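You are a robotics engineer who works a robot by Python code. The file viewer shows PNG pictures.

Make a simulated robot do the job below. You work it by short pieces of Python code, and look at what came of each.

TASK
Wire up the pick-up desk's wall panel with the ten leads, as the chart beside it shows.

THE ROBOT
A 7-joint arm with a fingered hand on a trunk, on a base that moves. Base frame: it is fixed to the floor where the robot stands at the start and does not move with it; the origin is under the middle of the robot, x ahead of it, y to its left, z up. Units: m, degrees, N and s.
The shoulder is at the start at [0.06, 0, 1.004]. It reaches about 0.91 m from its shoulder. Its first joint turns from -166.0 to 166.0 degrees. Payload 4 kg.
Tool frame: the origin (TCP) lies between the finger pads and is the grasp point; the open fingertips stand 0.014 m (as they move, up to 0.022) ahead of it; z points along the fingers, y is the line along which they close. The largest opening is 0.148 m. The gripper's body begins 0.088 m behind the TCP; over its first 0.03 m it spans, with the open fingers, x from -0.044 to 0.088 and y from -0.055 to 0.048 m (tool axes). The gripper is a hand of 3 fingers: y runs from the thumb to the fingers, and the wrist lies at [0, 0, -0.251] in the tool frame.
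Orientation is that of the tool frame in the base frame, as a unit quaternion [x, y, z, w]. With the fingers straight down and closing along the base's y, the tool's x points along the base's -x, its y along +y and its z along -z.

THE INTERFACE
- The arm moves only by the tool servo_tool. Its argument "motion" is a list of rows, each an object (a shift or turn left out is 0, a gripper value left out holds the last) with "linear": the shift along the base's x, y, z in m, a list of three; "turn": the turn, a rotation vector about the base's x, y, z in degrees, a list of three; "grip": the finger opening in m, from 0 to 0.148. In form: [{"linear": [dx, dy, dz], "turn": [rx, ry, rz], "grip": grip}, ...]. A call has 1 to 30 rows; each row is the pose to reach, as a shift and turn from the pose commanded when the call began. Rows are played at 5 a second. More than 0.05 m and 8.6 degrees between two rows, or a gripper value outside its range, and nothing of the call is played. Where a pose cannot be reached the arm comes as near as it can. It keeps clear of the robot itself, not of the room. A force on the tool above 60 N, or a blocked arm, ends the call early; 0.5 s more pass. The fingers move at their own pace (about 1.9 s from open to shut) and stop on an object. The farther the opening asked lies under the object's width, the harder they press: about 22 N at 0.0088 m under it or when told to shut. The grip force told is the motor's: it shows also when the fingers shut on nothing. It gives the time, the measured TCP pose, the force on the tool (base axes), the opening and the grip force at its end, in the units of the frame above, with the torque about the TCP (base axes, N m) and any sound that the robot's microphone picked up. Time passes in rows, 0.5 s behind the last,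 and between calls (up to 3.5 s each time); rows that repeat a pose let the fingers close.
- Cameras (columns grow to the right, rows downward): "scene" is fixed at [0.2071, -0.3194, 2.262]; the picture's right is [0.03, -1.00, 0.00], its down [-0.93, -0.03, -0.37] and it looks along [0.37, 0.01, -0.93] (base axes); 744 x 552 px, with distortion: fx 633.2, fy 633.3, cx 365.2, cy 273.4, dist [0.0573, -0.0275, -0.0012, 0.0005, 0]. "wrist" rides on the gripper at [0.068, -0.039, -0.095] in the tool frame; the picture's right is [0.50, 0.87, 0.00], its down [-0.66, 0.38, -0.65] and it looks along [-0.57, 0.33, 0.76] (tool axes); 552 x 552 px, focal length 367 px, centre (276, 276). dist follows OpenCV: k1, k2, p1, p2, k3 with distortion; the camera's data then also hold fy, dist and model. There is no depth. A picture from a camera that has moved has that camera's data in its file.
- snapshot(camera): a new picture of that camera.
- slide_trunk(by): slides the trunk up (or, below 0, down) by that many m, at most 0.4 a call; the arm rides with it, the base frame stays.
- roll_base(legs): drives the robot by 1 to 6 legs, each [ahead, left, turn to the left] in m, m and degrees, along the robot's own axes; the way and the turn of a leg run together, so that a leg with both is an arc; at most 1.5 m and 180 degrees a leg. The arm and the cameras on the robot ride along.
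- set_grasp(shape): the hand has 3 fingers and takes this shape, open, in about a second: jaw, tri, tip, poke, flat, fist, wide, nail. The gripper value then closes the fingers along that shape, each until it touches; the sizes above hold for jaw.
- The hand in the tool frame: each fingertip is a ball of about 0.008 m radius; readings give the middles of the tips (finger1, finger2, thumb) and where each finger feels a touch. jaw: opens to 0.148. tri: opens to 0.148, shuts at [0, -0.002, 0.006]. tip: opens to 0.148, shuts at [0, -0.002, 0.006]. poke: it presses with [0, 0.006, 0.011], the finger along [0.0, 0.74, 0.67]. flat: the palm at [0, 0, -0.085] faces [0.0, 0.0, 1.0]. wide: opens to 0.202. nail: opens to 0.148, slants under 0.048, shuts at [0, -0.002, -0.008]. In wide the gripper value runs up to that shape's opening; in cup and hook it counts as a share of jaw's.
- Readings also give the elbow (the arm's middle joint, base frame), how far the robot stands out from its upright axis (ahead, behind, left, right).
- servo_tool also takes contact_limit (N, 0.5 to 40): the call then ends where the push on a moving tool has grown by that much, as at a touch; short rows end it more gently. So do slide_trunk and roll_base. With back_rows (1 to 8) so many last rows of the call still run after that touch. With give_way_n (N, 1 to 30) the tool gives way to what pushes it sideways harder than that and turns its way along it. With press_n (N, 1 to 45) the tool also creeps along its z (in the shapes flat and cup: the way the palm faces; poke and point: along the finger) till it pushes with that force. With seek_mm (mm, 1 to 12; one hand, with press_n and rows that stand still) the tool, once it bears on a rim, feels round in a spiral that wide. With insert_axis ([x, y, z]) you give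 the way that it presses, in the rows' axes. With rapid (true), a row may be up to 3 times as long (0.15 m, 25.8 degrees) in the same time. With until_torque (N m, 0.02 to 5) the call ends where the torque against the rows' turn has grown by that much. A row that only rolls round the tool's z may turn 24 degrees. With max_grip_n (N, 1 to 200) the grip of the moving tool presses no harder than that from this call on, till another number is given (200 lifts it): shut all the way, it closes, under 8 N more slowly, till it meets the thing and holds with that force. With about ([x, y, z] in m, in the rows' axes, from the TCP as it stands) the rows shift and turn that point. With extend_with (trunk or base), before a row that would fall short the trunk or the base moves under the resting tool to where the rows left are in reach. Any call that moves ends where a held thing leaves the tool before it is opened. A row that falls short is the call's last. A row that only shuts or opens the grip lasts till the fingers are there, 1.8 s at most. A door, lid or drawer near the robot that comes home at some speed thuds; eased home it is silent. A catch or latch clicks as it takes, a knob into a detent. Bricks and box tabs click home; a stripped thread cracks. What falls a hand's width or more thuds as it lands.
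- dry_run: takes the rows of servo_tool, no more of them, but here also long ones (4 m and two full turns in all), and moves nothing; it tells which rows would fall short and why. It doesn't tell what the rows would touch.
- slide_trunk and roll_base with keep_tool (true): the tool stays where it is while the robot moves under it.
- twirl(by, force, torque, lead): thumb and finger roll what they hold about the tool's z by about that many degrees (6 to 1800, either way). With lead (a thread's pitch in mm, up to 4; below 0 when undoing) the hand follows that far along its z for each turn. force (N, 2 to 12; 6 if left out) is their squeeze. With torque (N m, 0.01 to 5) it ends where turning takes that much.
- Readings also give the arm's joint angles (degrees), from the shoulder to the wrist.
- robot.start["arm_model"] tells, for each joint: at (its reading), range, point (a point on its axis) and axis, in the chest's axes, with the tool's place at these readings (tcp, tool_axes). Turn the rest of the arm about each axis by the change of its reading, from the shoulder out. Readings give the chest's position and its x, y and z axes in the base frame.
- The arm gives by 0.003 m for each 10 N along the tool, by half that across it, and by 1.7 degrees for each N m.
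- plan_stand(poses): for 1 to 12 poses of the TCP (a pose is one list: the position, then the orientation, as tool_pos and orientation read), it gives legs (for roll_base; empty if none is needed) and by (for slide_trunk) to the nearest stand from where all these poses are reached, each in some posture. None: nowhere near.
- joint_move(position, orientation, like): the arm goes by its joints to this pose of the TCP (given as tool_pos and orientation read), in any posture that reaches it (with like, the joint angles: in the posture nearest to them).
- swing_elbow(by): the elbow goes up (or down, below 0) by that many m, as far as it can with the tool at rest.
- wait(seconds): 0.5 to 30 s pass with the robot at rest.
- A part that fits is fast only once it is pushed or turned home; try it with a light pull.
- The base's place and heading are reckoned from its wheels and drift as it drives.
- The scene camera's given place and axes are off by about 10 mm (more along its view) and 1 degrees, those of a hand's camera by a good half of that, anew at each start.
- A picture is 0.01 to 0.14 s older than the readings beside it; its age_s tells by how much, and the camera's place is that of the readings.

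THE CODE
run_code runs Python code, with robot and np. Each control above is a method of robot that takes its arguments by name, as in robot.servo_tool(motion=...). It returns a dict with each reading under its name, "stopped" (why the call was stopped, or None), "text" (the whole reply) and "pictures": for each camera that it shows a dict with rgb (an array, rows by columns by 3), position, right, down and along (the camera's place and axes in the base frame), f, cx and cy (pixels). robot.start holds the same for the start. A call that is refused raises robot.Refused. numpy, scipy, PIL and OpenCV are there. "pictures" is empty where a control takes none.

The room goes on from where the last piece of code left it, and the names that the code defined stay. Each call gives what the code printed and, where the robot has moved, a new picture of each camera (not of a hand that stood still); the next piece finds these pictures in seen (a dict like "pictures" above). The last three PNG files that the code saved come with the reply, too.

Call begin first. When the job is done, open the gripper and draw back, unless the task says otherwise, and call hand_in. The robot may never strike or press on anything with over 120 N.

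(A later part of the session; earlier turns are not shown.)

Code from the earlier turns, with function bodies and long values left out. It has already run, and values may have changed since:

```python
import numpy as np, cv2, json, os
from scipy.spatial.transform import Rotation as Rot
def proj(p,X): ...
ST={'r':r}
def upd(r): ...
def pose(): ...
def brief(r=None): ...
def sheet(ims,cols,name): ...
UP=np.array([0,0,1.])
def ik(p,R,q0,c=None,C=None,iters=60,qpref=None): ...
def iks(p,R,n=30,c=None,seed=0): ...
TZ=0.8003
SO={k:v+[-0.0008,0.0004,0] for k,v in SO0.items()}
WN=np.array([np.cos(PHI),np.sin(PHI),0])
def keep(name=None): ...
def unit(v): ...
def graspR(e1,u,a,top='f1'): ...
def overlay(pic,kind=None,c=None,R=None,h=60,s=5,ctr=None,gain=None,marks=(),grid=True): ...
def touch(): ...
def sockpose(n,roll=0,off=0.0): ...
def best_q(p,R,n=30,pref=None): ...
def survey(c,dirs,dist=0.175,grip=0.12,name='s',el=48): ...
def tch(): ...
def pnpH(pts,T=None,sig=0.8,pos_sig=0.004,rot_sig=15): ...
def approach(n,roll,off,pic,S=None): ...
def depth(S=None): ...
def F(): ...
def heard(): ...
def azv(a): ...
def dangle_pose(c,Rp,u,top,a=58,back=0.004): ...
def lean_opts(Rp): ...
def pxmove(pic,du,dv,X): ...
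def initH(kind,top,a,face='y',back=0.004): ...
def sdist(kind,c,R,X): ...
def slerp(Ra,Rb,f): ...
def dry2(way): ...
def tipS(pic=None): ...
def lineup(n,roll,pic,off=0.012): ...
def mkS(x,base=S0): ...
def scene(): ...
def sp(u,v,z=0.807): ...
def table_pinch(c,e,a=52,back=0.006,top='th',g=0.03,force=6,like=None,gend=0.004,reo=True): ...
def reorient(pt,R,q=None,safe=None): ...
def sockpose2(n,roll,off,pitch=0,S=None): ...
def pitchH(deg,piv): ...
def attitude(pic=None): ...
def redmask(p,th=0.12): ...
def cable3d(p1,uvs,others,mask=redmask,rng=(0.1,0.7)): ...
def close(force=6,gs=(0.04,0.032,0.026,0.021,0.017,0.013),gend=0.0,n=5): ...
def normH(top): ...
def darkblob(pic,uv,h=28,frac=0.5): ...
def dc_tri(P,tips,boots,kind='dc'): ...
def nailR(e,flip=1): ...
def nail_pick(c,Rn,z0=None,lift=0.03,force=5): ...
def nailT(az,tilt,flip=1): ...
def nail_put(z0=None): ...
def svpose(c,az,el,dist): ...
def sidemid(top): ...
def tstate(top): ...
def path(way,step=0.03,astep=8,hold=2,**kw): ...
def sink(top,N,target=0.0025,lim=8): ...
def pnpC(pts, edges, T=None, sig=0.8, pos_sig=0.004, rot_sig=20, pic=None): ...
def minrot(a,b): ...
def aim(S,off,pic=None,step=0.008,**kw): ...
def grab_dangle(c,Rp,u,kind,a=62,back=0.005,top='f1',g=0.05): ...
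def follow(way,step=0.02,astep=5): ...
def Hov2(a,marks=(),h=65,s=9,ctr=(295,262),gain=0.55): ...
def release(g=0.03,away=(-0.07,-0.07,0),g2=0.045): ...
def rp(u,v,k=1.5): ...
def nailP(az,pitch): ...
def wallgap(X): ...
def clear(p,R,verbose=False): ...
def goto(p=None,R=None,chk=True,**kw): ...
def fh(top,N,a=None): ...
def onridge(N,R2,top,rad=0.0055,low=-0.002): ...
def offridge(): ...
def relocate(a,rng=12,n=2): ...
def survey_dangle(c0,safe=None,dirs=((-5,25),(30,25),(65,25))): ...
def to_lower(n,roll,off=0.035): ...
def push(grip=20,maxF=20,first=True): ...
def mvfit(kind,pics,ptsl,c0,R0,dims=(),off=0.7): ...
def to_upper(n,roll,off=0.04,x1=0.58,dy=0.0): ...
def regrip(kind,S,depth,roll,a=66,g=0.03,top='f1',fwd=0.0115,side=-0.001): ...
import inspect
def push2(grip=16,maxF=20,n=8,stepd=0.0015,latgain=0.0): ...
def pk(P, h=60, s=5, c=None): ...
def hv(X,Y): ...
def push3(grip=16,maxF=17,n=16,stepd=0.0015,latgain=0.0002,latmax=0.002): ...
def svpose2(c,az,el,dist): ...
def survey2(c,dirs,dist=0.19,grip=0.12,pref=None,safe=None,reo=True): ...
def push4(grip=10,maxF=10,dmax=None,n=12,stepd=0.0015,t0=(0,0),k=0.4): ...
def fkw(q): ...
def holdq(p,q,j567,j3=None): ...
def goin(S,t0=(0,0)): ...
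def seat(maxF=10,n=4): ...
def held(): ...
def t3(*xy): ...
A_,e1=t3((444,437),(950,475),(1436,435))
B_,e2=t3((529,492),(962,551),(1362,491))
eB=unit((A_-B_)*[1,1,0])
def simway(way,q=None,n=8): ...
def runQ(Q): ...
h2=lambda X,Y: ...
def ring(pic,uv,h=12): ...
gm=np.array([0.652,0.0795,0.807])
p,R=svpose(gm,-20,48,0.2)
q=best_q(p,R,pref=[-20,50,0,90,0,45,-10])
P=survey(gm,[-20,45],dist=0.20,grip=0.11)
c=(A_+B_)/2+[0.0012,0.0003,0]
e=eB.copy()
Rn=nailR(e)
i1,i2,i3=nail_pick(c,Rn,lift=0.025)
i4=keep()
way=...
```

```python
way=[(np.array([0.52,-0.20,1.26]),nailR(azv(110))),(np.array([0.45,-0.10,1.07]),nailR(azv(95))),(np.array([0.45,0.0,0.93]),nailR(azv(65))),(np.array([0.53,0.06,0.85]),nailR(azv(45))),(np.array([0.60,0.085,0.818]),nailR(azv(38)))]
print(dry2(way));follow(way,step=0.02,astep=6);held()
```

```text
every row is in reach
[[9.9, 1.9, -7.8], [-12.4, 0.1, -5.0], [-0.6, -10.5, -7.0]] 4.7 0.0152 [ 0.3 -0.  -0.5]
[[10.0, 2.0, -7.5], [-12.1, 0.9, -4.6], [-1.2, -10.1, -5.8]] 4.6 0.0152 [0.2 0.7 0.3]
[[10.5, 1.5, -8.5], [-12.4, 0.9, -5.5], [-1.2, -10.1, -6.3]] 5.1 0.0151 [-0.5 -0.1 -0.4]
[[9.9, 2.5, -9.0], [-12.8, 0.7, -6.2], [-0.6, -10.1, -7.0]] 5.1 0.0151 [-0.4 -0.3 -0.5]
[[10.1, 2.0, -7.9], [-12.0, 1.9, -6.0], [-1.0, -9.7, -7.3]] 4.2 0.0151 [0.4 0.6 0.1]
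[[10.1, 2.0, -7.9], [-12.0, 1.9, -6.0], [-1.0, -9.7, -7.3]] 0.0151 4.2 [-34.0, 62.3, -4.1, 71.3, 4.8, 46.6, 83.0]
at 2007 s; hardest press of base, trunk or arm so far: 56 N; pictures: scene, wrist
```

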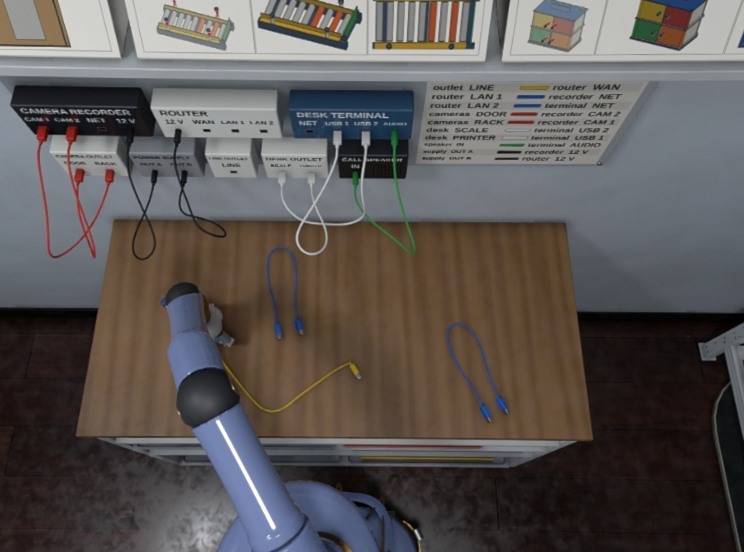

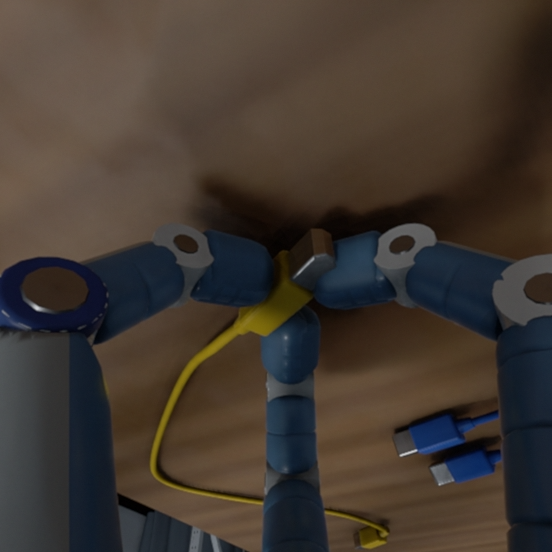

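```python
i=nail_put();a=keep();upd(robot.set_grasp(shape='jaw'));brief()
r=upd(robot.servo_tool(motion=[{'grip':0.1}]*3,max_grip_n=200))
gm=np.array([0.60,0.085,0.807])
goto([0.58,0.08,0.90],nailR(azv(90)))
P=survey(gm,[-60,-10,50],dist=0.19,grip=0.11);brief()
sheet([overlay(p,ctr=proj(p,gm),h=75,s=4) for p in P],3,'a.png')
```

```text
z 0.0020000000000000018
stop None pos [0.5999, 0.0842, 0.8619] q [0.946, 0.325, 0.001, 0.001] F [-1.0, -0.1, -0.6] gap 0.1426 gf 0.1 J [-34.2, 57.0, -4.5, 73.0, 4.8, 50.2, 82.9]
stop None pos [0.5682, 0.0548, 0.8587] q [-0.176, 0.984, 0.003, 0.004] F [0.2, -0.1, -0.2] gap 0.1089 gf 0.0 J [-11.3, 54.6, 29.5, 87.5, -33.6, 46.3, -54.5]
at 2024 s; hardest press of base, trunk or arm so far: 56 N; pictures: scene, wrist, a.png
```

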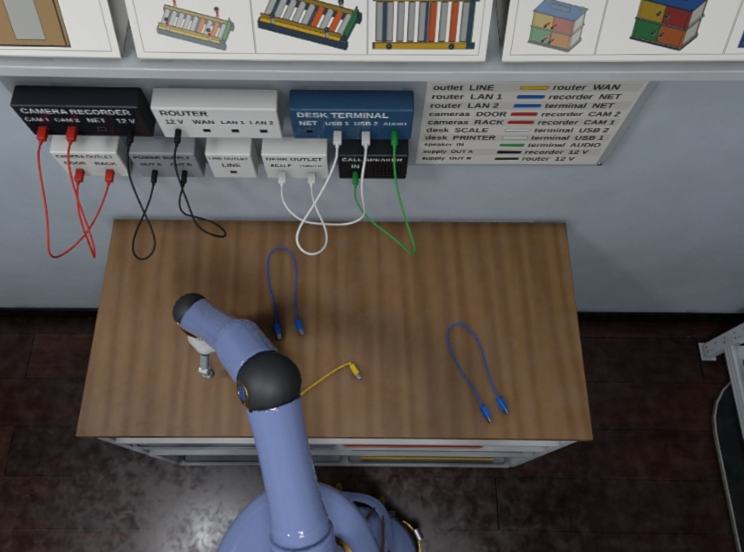

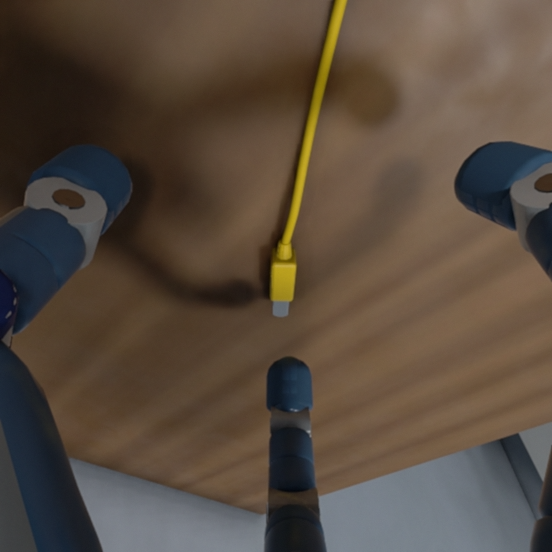

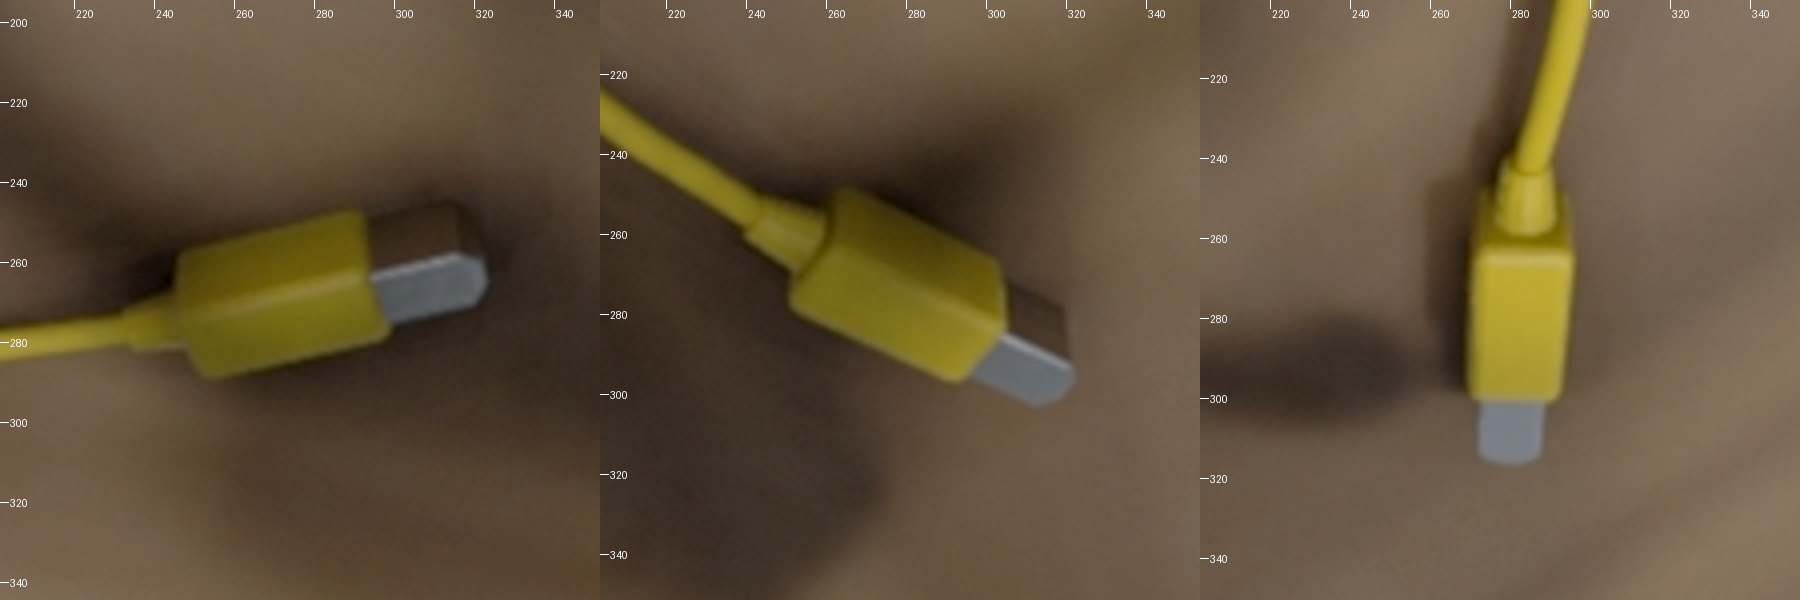

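```python
f=pk(P,h=75,s=4,c=gm)
A_,e1=t3((378,304),(982,354),(1516,400));B_,e2=t3((199,350),(811,277),(1523,259));print(A_,B_,np.round(e1,4),np.round(e2,4))
e=unit((A_-B_)*[1,1,0]);c=(A_+B_)/2;c[2]=TZ+0.007;print(np.degrees(np.arctan2(e[1],e[0])))
R1=graspR(e,UP,54,'f1');initH('rj','f1',60);pS,RS=sockpose('wan',180,0.035);print(pS)
def mkway(p0,R0,pS,RS,y1): return [(np.array([0.60,p0[1]-0.02,0.93]),R0),(np.array([0.58,y1,1.15]),slerp(R0,RS,0.5)),(np.array([0.63,y1,1.36]),RS),(np.array([0.78,y1,1.33]),RS),(pS,RS),(pS+WN*0.055,RS)]
way=mkway(c,R1,pS,RS,-0.04)
for q0 in [l[1] for l in iks(c,R1,40) if abs(l[1][2])<35][:8]:
    q=q0.copy();pa,Ra=c,R1;m6=99;me=0
    for p,R in way:
        for t in np.linspace(0.1,1,10): q,er,_=ik(pa+(p-pa)*t,slerp(Ra,R,t),q);m6=min(m6,abs(q[5]));me=max(me,er)
        pa,Ra=p,R
    print(q0.round(0),q.round(0),round(me,4),round(m6))
```

```text
[0.6053 0.0947 0.8137] [0.5894 0.0764 0.8136] [0.0001 0.0005 0.0005] [0.0004 0.001  0.0007]
48.9006701336403
[0.7971 0.0295 1.2791]
[-30.  61.  -6. 114. -26. -51.  69.] [-161.  -47. -129.   79.  -31.  -19.  145.] 0.0368 19
[ -2.  65.  24. 114. -18. -41.  35.] [ 25.  55.  68.  79. -11. -15. 111.] 0.0002 14
[  6.  69.  33. 114. -14. -39.  23.] [ 28.  62.  78.  79.   9. -15.  81.] 0.0002 14
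[-14.  62.  11. 114. -23. -45.  51.] [-161.  -47. -129.   79.  -31.  -19.  145.] 0.0508 19
[-13.  62.  12. 114. -22. -45.  50.] [-161.  -47. -129.   79.  -31.  -19.  145.] 0.0513 19
[  2.  67.  28. 114. -16. -40.  30.] [ 27.  59.  73.  79.  -1. -14.  96.] 0.0002 13
[-22.  61.   2. 114. -24. -48.  61.] [-161.  -47. -129.   79.  -31.  -19.  145.] 0.0408 19
[-20.  61.   4. 114. -24. -47.  59.] [-161.  -47. -129.   79.  -31.  -19.  145.] 0.0435 19
at 2024 s; hardest press of base, trunk or arm so far: 56 N; pictures: none, as the robot has not moved
```

```python
p,R=pose();goto([0.55,-0.15,0.97],R)
r=upd(robot.roll_base(legs=[[0.006,0.27,0]]));print(r['robot x, y, heading'],r['stopped'],r['chest position'])
def mkway(p0,R0,pS,RS,y1,x1=0.68): return [(np.array([0.64,(p0[1]+y1)/2,0.93]),R0),(np.array([x1,y1,1.12]),slerp(R0,RS,0.5)),(np.array([x1+0.02,y1,1.31]),RS),(np.array([0.78,y1+0.01,1.31]),RS),(pS,RS),(pS+WN*0.055,RS)]
way=mkway(c,R1,pS,RS,-0.04)
def tryq(c,R1,way,n=8):
  for q0 in [l[1] for l in iks(c,R1,40) if abs(l[1][2])<35][:n]:
    q=q0.copy();pa,Ra=c,R1;m6=99;me=0;m4=0
    for p,R in way:
        for t in np.linspace(0.1,1,10): q,er,_=ik(pa+(p-pa)*t,slerp(Ra,R,t),q);m6=min(m6,abs(q[5]));me=max(me,er);m4=max(m4,q[3])
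        pa,Ra=p,R
    print(q0.round(0),q.round(0),round(me,4),round(m6),round(m4))
tryq(c,R1,way)
```

```text
[0.0557, 0.0422, 2.1] None [0.0587, 0.0382, 1.1405]
[  52.   70.   35.  117.  107.   23. -134.] [39. 43. 36. 76. 92. 40. 26.] 0.0002 19 117
[  48.   67.   30.  117.  107.   27. -131.] [38. 43. 33. 76. 94. 42. 26.] 0.0002 25 117
[  -9.   67.  -30.  117.  122.   77. -104.] [  0.  42. -29.  76. 121.  66.  36.] 0.0002 66 117
[  10.   61.  -10.  117.  115.   61. -113.] [ 14.  39.  -7.  76. 112.  58.  31.] 0.0002 58 117
[  22.   60.    3.  117.  111.   51. -118.] [ 22.  39.   7.  76. 106.  52.  29.] 0.0001 50 117
[  33.   62.   14.  117.  109.   42. -123.] [ 29.  40.  19.  76. 101.  48.  27.] 0.0002 41 117
[ 12.  61.  -8. 117. -66. -60.  66.] [ 45.  46.  47.  78. -90. -34. 170.] 0.1581 28 117
[  23.   60.    4.  117.  111.   50. -118.] [ 23.  39.   8.  76. 105.  52.  28.] 0.0001 49 117
at 2029 s; hardest press of base, trunk or arm so far: 56 N; pictures: scene, wrist
```

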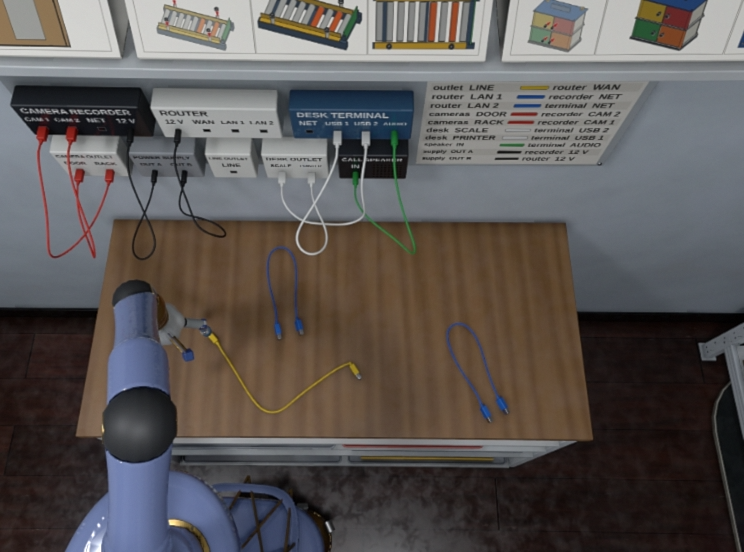

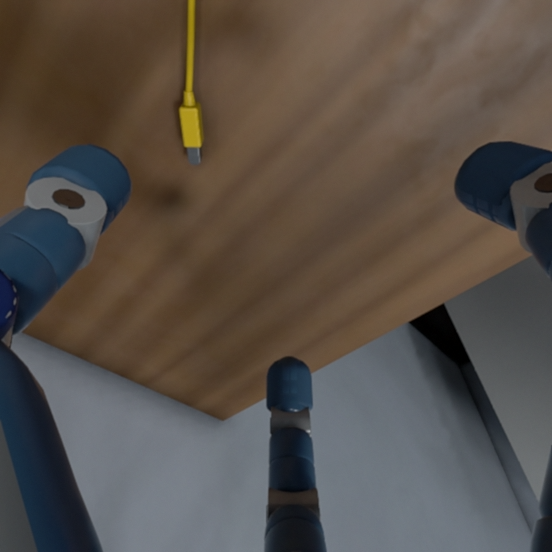

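```python
p=c+R1.apply([0,0,-0.01])+[0,0,0.06]
reorient(p,R1,np.array([22,60,3,117,111,51,-118.]),safe=[0.58,0.08,0.96])
goto(p+[0,0,0.0],R1,grip=0.05,max_grip_n=200)
goto(p+[0,0,-0.025],R1,hold=2);a=keep();brief()
Rp=Rot.from_matrix(np.array([e,UP,np.cross(e,UP)]).T)
overlay(a,'rj',c,Rp,h=70,s=7).save('a.png')
```

```text
J [24.4, 33.0, 3.6, 128.9, 97.0, 47.5, -97.6] 
stop None pos [0.5924, 0.0792, 0.8499] q [0.689, 0.566, 0.447, -0.074] F [-0.1, -0.3, -0.9] gap 0.0494 gf 0.0 J [23.3, 52.9, 3.2, 121.5, 108.5, 49.5, -114.5]
at 2034 s; hardest press of base, trunk or arm so far: 56 N; pictures: scene, wrist, a.png
```

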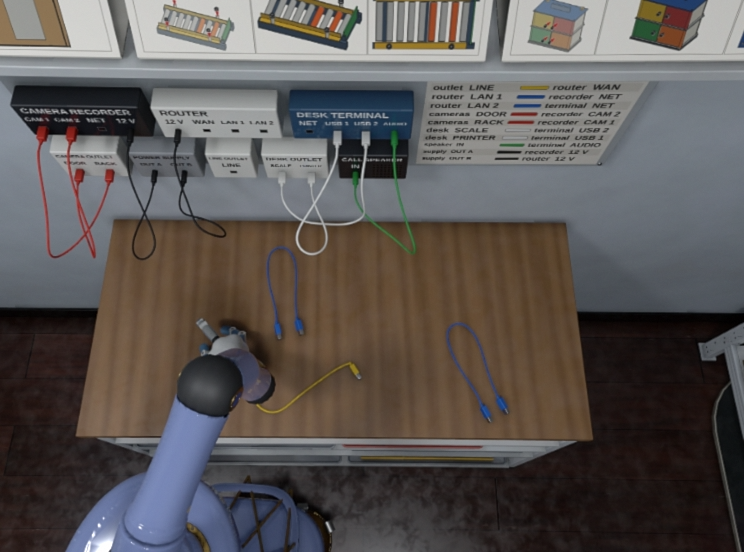

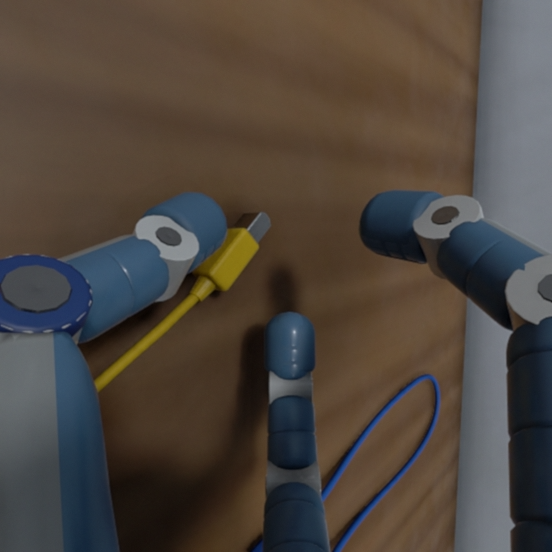

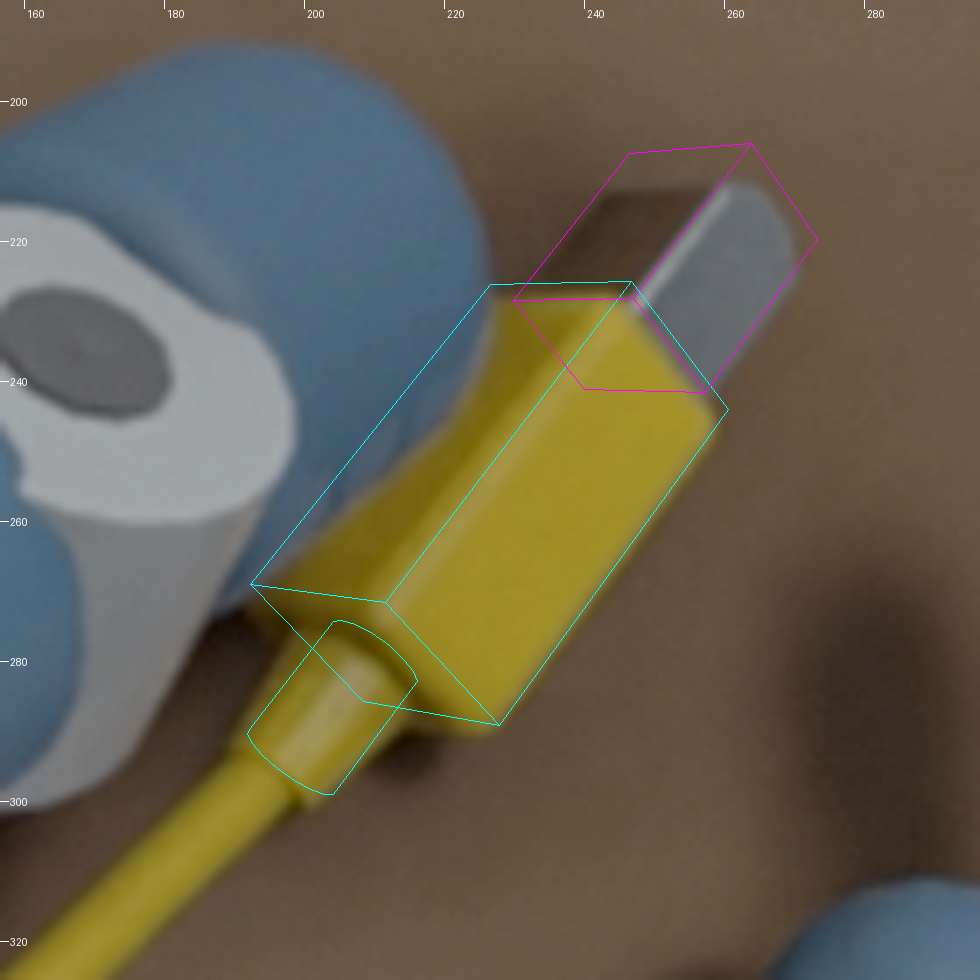

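```python
cc=c-e*0.0008
i1,i2,i3=table_pinch(cc,e,a=53,top='f1',g=0.028,back=0.006,reo=False)
if len(tch())>=2:
    initH('rj','f1',58);normH('f1');p0,R0=pose();pS,RS=sockpose('wan',180,0.035)
    way=mkway(p0,R0,pS,RS,-0.04);t=dry2(way);print(t)
    if 'every row' in t: follow(way[:5],step=0.028,astep=7);brief()
a=keep();Hov2(a).save('a.png')
sheet([overlay(x,h=80,s=4,ctr=(290,262),gain=0.6) for x in (i1,i2,i3)],3,'b.png')
```

```text
tips [[0.0196, 0.0115, 0.0057], [-0.0187, 0.0108, 0.0065], [-0.0001, -0.0211, 0.0063]] touch [None, None, [-0.0055, -0.0231, 0.0148]] gap 0.0277 gf 0.0 F [0.2, 0.4, 2.0] None stop stopped in row 11: the force on the tool changed by as much as was asked; the commanded pose now lies on the row's line, as far along as the tool got
tips [[0.0058, 0.0036, 0.0018], [-0.0106, 0.0084, 0.0055], [0.0006, -0.0132, 0.0058]] touch [[0.0, 0.0044, 0.0099], [-0.0079, 0.003, 0.0049], [-0.003, -0.0078, 0.0049]] gap 0.0142 gf 5.7 F [-1.1, -0.7, 0.3] [0.0, -0.03, 0.47] stop None
[0.6038 0.0883 0.8147]
[0.6002 0.08   0.8117]
[0.5909 0.0873 0.8108]
tips [[0.0058, 0.0036, 0.0018], [-0.0106, 0.0084, 0.0055], [0.0006, -0.0132, 0.0058]] touch [None, [-0.0089, 0.0027, 0.0048], [-0.0027, -0.0077, 0.0051]] gap 0.0141 gf 6.2 F [-0.3, -1.1, -0.6] None stop None
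z toward cam -0.5682363788501564
every row is in reach
[[-9.1, 2.0, 5.2], [-3.2, -7.9, 5.2]] 5.7 0.0141 [-0.3 -0.2 -0.6]
[[-9.1, 2.1, 4.8], [-3.0, -7.9, 4.9]] 5.8 0.0141 [ 0.3  1.2 -0.4]
[[-9.4, 1.8, 5.0], [-3.2, -8.0, 4.9]] 6.2 0.0141 [ 0.1  1.5 -0.1]
[[-9.4, 2.5, 4.8], [-3.1, -8.1, 4.8]] 6.1 0.014 [ 0.5  0.4 -0.4]
[[-9.6, 2.2, 4.6], [-2.7, -8.2, 5.1]] 5.8 0.014 [ 0.1 -0.3  0.1]
stop None pos [0.7977, 0.0299, 1.2794] q [0.695, -0.14, 0.469, -0.527] F [0.1, -0.3, 0.1] gap 0.014 gf 5.8 J [26.5, 31.9, 8.4, 88.0, 106.0, 57.2, 24.0]
at 2050 s; hardest press of base, trunk or arm so far: 56 N; pictures: scene, wrist, a.png, b.png
```

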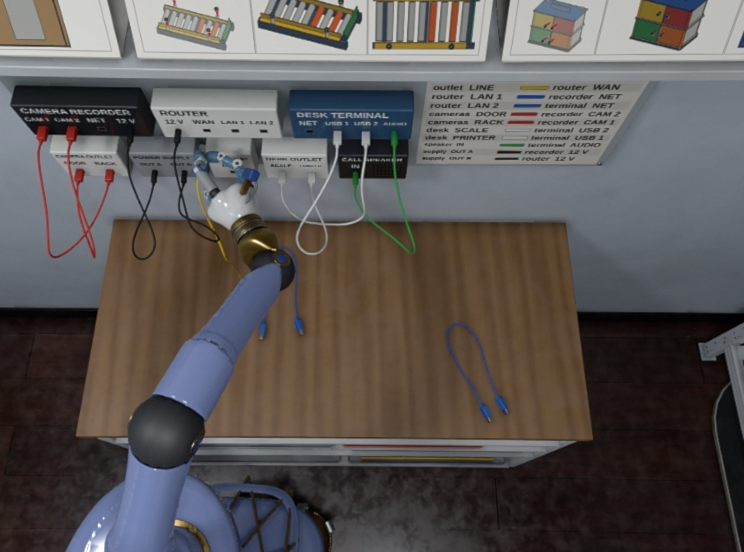

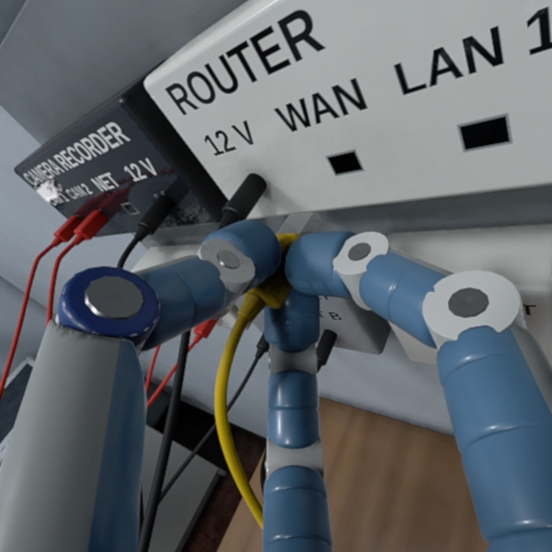

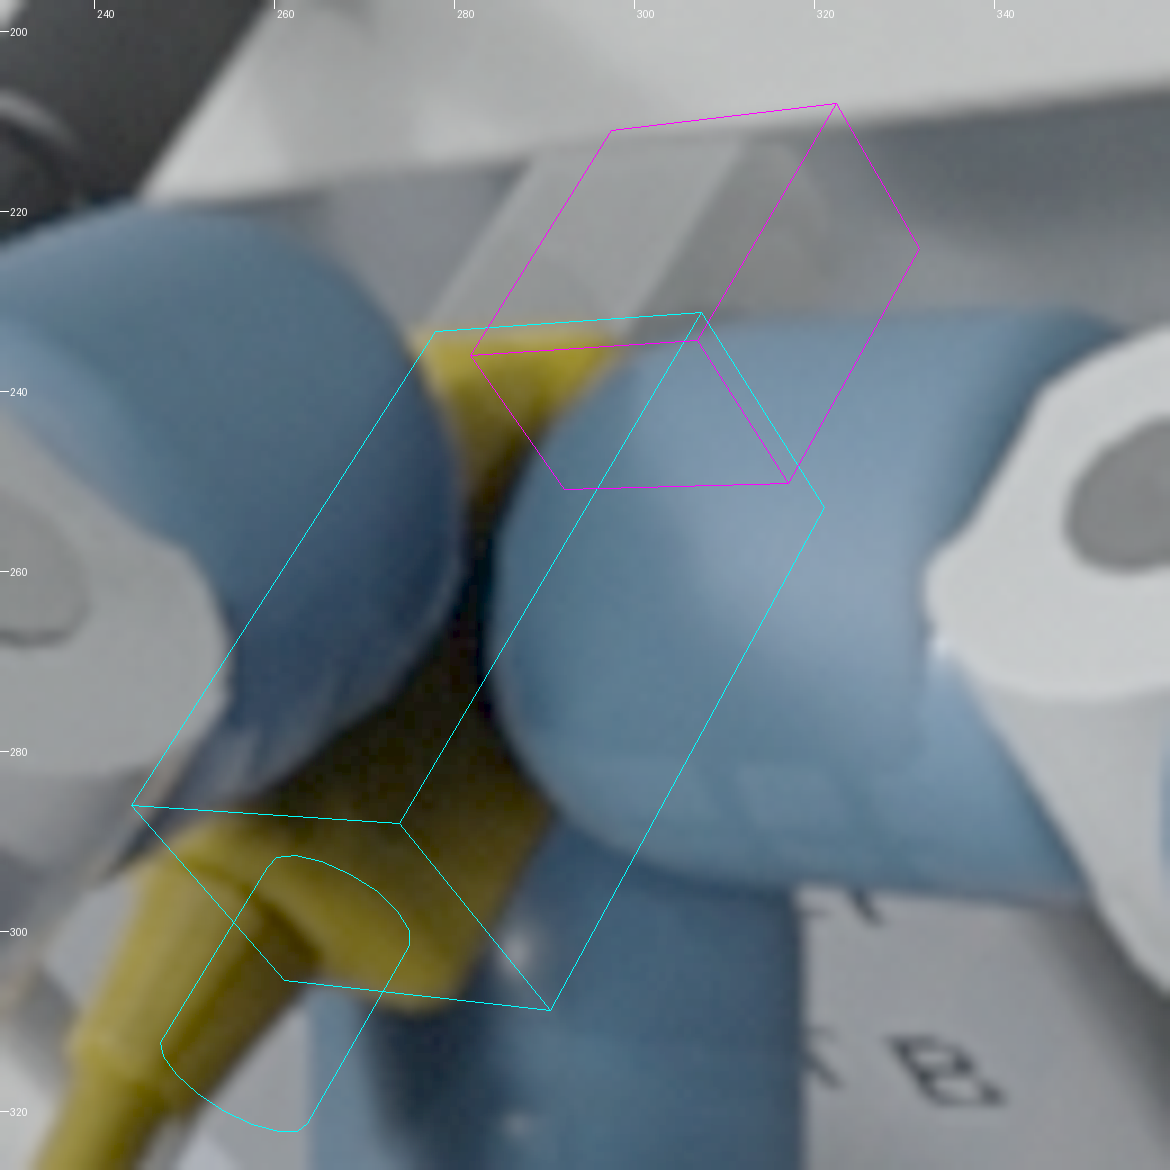

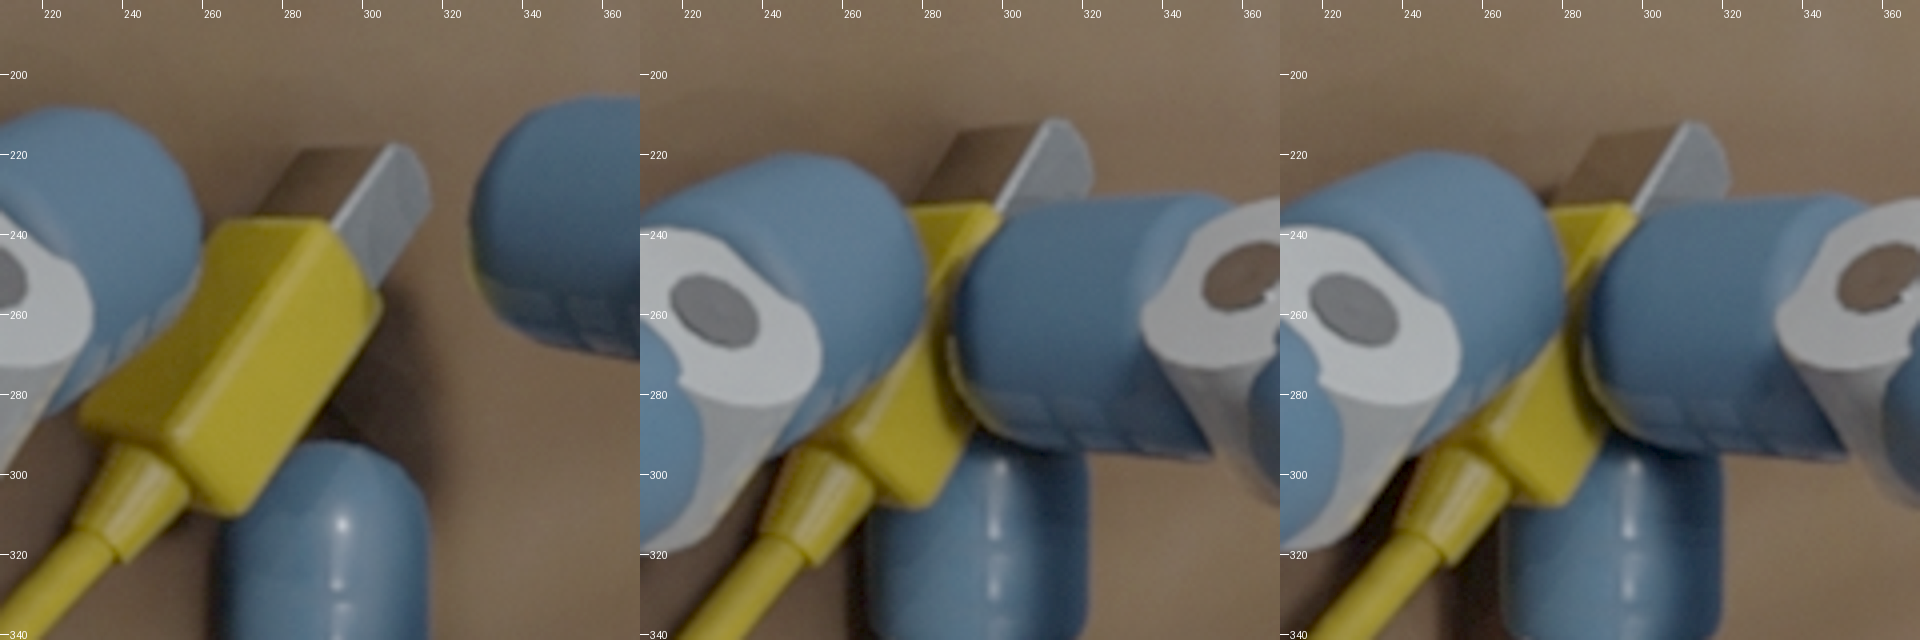

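```python
pnpH({'n+-':hv(745,143),'n--':hv(537,152),'f+-':hv(615,324),'r+-':hv(305,848),'r++':hv(447,1003),'boot':hv(125,1075)})
relocate(a,12)
S=darkblob(a,(344,162));print(S-SO['wan']);ST['S']=S
approach('wan',180,0.009,a,S);a=keep();Hov2(a,marks=[S]).save('a.png');touch();print(tipS(a))
```

```text
dx [-3.2 -1.9  2.3  2.   2.3  3.8] sd [0.3 0.2 0.4 1.6 0.6 0.7] res [ 0.3 -0.  -0.2 -0.5 -0.   1.9 -0.5 -1.  -0.7 -0.2  1.8  0.5  0.3 -0.3]
c [-0.0057 -0.0033  0.0107] e [0.5257 0.2586 0.8104] y [ 0.6844  0.4372 -0.5835] contacts [array([-5.6,  3.3,  6.4]), array([-4.2,  3.2, -6.1])]
locate n,t,z [-3.23  0.18  1.64  0.35] ncc 0.76 px 25024
locate n,t,z [ 0.33 -0.01  0.01  0.  ] ncc 0.76 px 24734
blob px 526 size 13.0 9.0
[-0.      0.0002 -0.0003]
move [24.3 -2.9  1.6] [-1.8  2.1  4.2]
tips [[0.0059, 0.003, 0.0016], [-0.0117, 0.0068, 0.0056], [0.0006, -0.0132, 0.0058]] touch [None, [-0.0095, 0.0021, 0.0053], [-0.0039, -0.008, 0.0046]] gap 0.014 gf 5.9 F [-0.6, 0.1, 0.2] [0.41, -0.27, -0.15] stop None
[-8.9905 -0.1307 -1.8603]
at 2055 s; hardest press of base, trunk or arm so far: 56 N; pictures: scene, wrist, a.png
```

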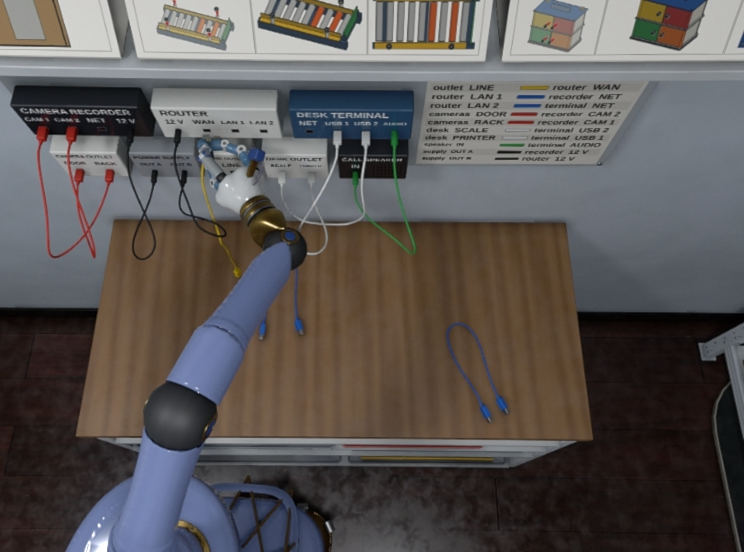

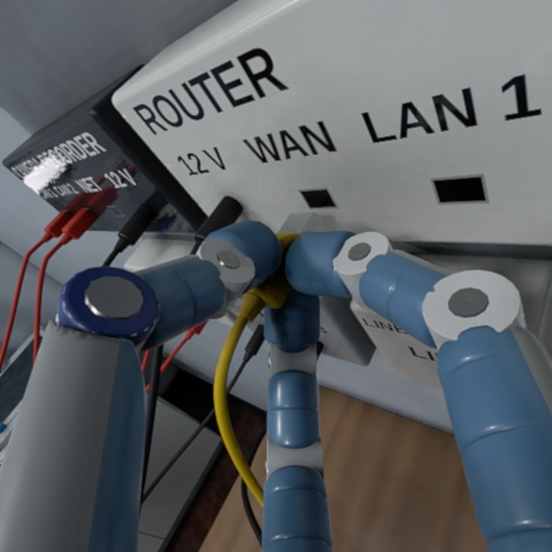

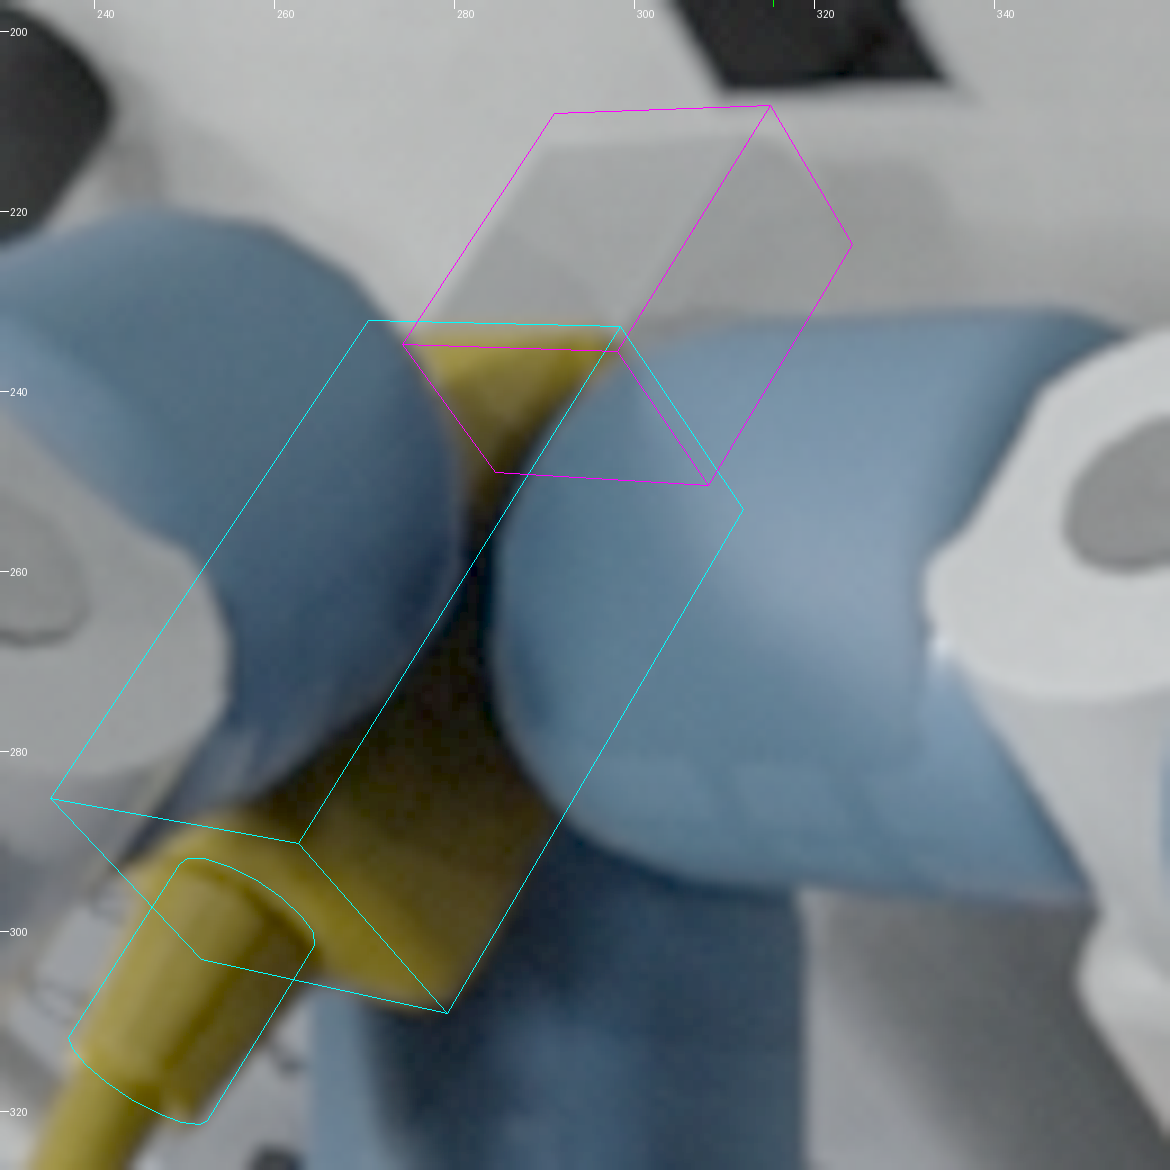

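```python
S=darkblob(a,(317,198),h=24);print(S-SO['wan']);ST['S']=S
b=goin(S);Hov2(b,marks=[S]).save('a.png');touch()
```

```text
blob px 459 size 12.8 8.9
[ 0.     -0.0002 -0.0015]
[-2.5 -1.1  1.2]
[-2.5 -1.1  0.7]
touch [ 3.2 -0.9  1.3] [-2.2  0.5  0.3] stopped in row 10: the force o
tips [[0.0059, 0.003, 0.0016], [-0.0117, 0.0068, 0.0056], [0.0006, -0.0132, 0.0058]] touch [None, [-0.0089, 0.0014, 0.0051], [-0.0028, -0.0085, 0.005]] gap 0.014 gf 6.4 F [-2.2, 0.3, 0.3] None stop stopped in row 10: the force on the tool changed by as much as was asked; the commanded pose now lies on the row's line, as far along as the tool got
at 2061 s; hardest press of base, trunk or arm so far: 56 N; pictures: scene, wrist, a.png
```

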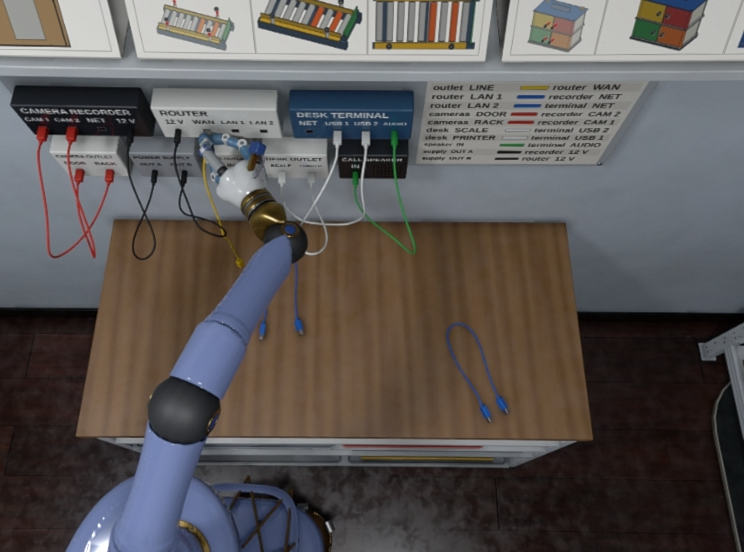

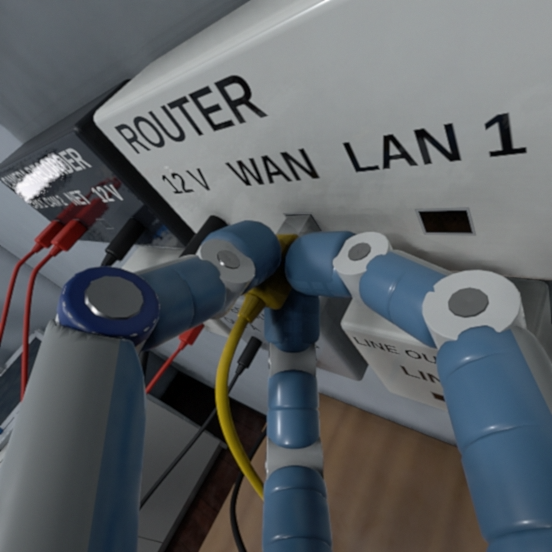

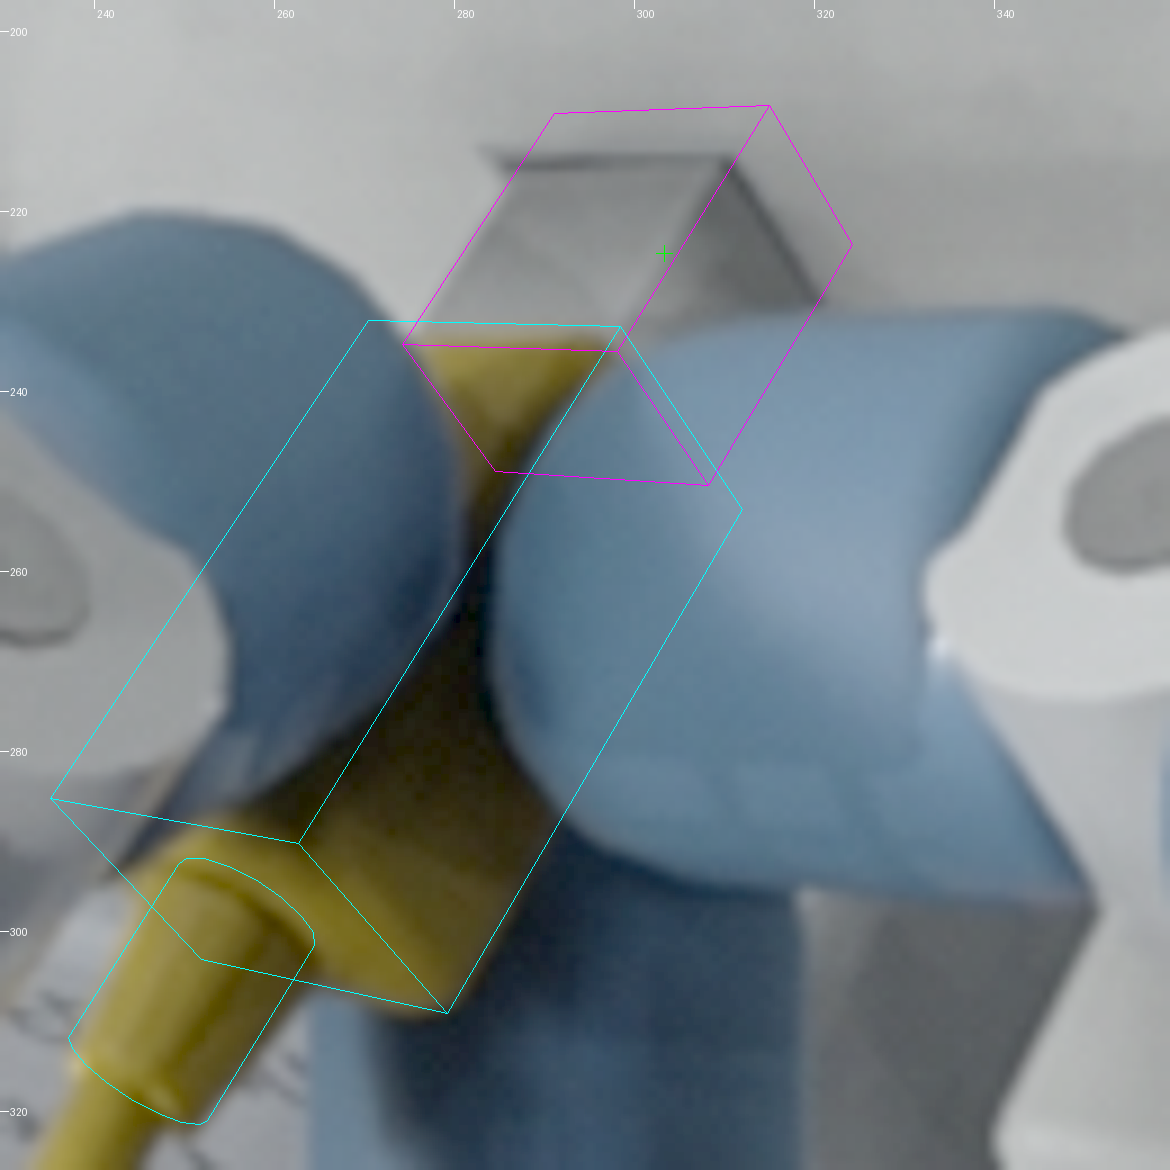

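```python
src=inspect.getsource(push4).replace("len(tch())<3","len(tch())<2");exec(src)
ok,b=push4(grip=14,maxF=16,t0=(-0.8,0.8),n=16,dmax=18,k=0.3)
Hov2(b,marks=[S]).save('a.png')
```

```text
start [ 3.9 -1.6  0.3] [-1.1 -0.6 -0.2]
0 [ 5.5 -2.   0.3] [-3.7 -1.8 -1.4] 13.9 []  [[0.3, 0.8, 9.0], [-8.7, 2.8, 4.5], [-2.4, -8.1, 4.5]]
1 [ 5.4 -1.9  0.9] [-4.9 -3.7 -1.2] 14.3 []  [[1.2, 0.2, 8.3], [-8.9, 3.2, 4.3], [-2.6, -8.3, 4.2]]
2 [ 6.1 -1.6  1.8] [-5.9 -2.9 -1.9] 14.2 []  [[1.3, 0.2, 9.4], [-8.2, 2.9, 3.8], [-2.5, -7.8, 3.6]]
3 [ 8.9 -2.3  1.4] [-4.7 -3.9 -1.6] 13.8 []  [[1.5, -0.2, 9.1], [-9.3, 3.2, 4.0], [-3.4, -8.0, 3.9]]
4 [ 9.2 -2.3  1.4] [-6.3 -3.8 -2. ] 13.7 []  [[1.7, 0.0, 9.1], [-9.2, 1.9, 3.9], [-3.3, -8.5, 4.3]]
5 [10.1 -1.3  1.4] [-7.8 -4.9 -1.5] 14.0 []  [[2.4, -0.6, 9.2], [-8.6, 1.5, 3.9], [-2.4, -8.3, 5.4]]
6 [11.6 -2.   1.2] [-11.4  -6.1  -1.2] 14.1 []  [[2.0, -1.0, 8.7], [-9.3, 2.1, 4.3], [-3.0, -8.6, 4.4]]
7 [12.4 -2.7  1.6] [-13.9  -5.1  -0.4] 13.9 []  [[1.7, -3.1, 9.5], [-8.9, 2.1, 4.4], [-3.6, -7.3, 4.9]]
8 [12.3 -2.3  1.1] [-15.5  -5.2  -1.1] 14.4 []  [[1.7, -1.8, 9.2], [-9.6, 2.4, 3.4], [-3.6, -8.1, 5.3]]
9 [16.3 -2.2  1.5] [-11.9  -5.6   0. ] 14.1 ['heard: snap']  [[1.2, 0.1, 9.4], [-8.5, 2.2, 4.3], [-2.1, -7.4, 5.2]]
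seated [15.7 -1.7  1.3] [-7.6 -5.9 -0.2]
at 2069 s; hardest press of base, trunk or arm so far: 56 N; pictures: scene, wrist, a.png
```

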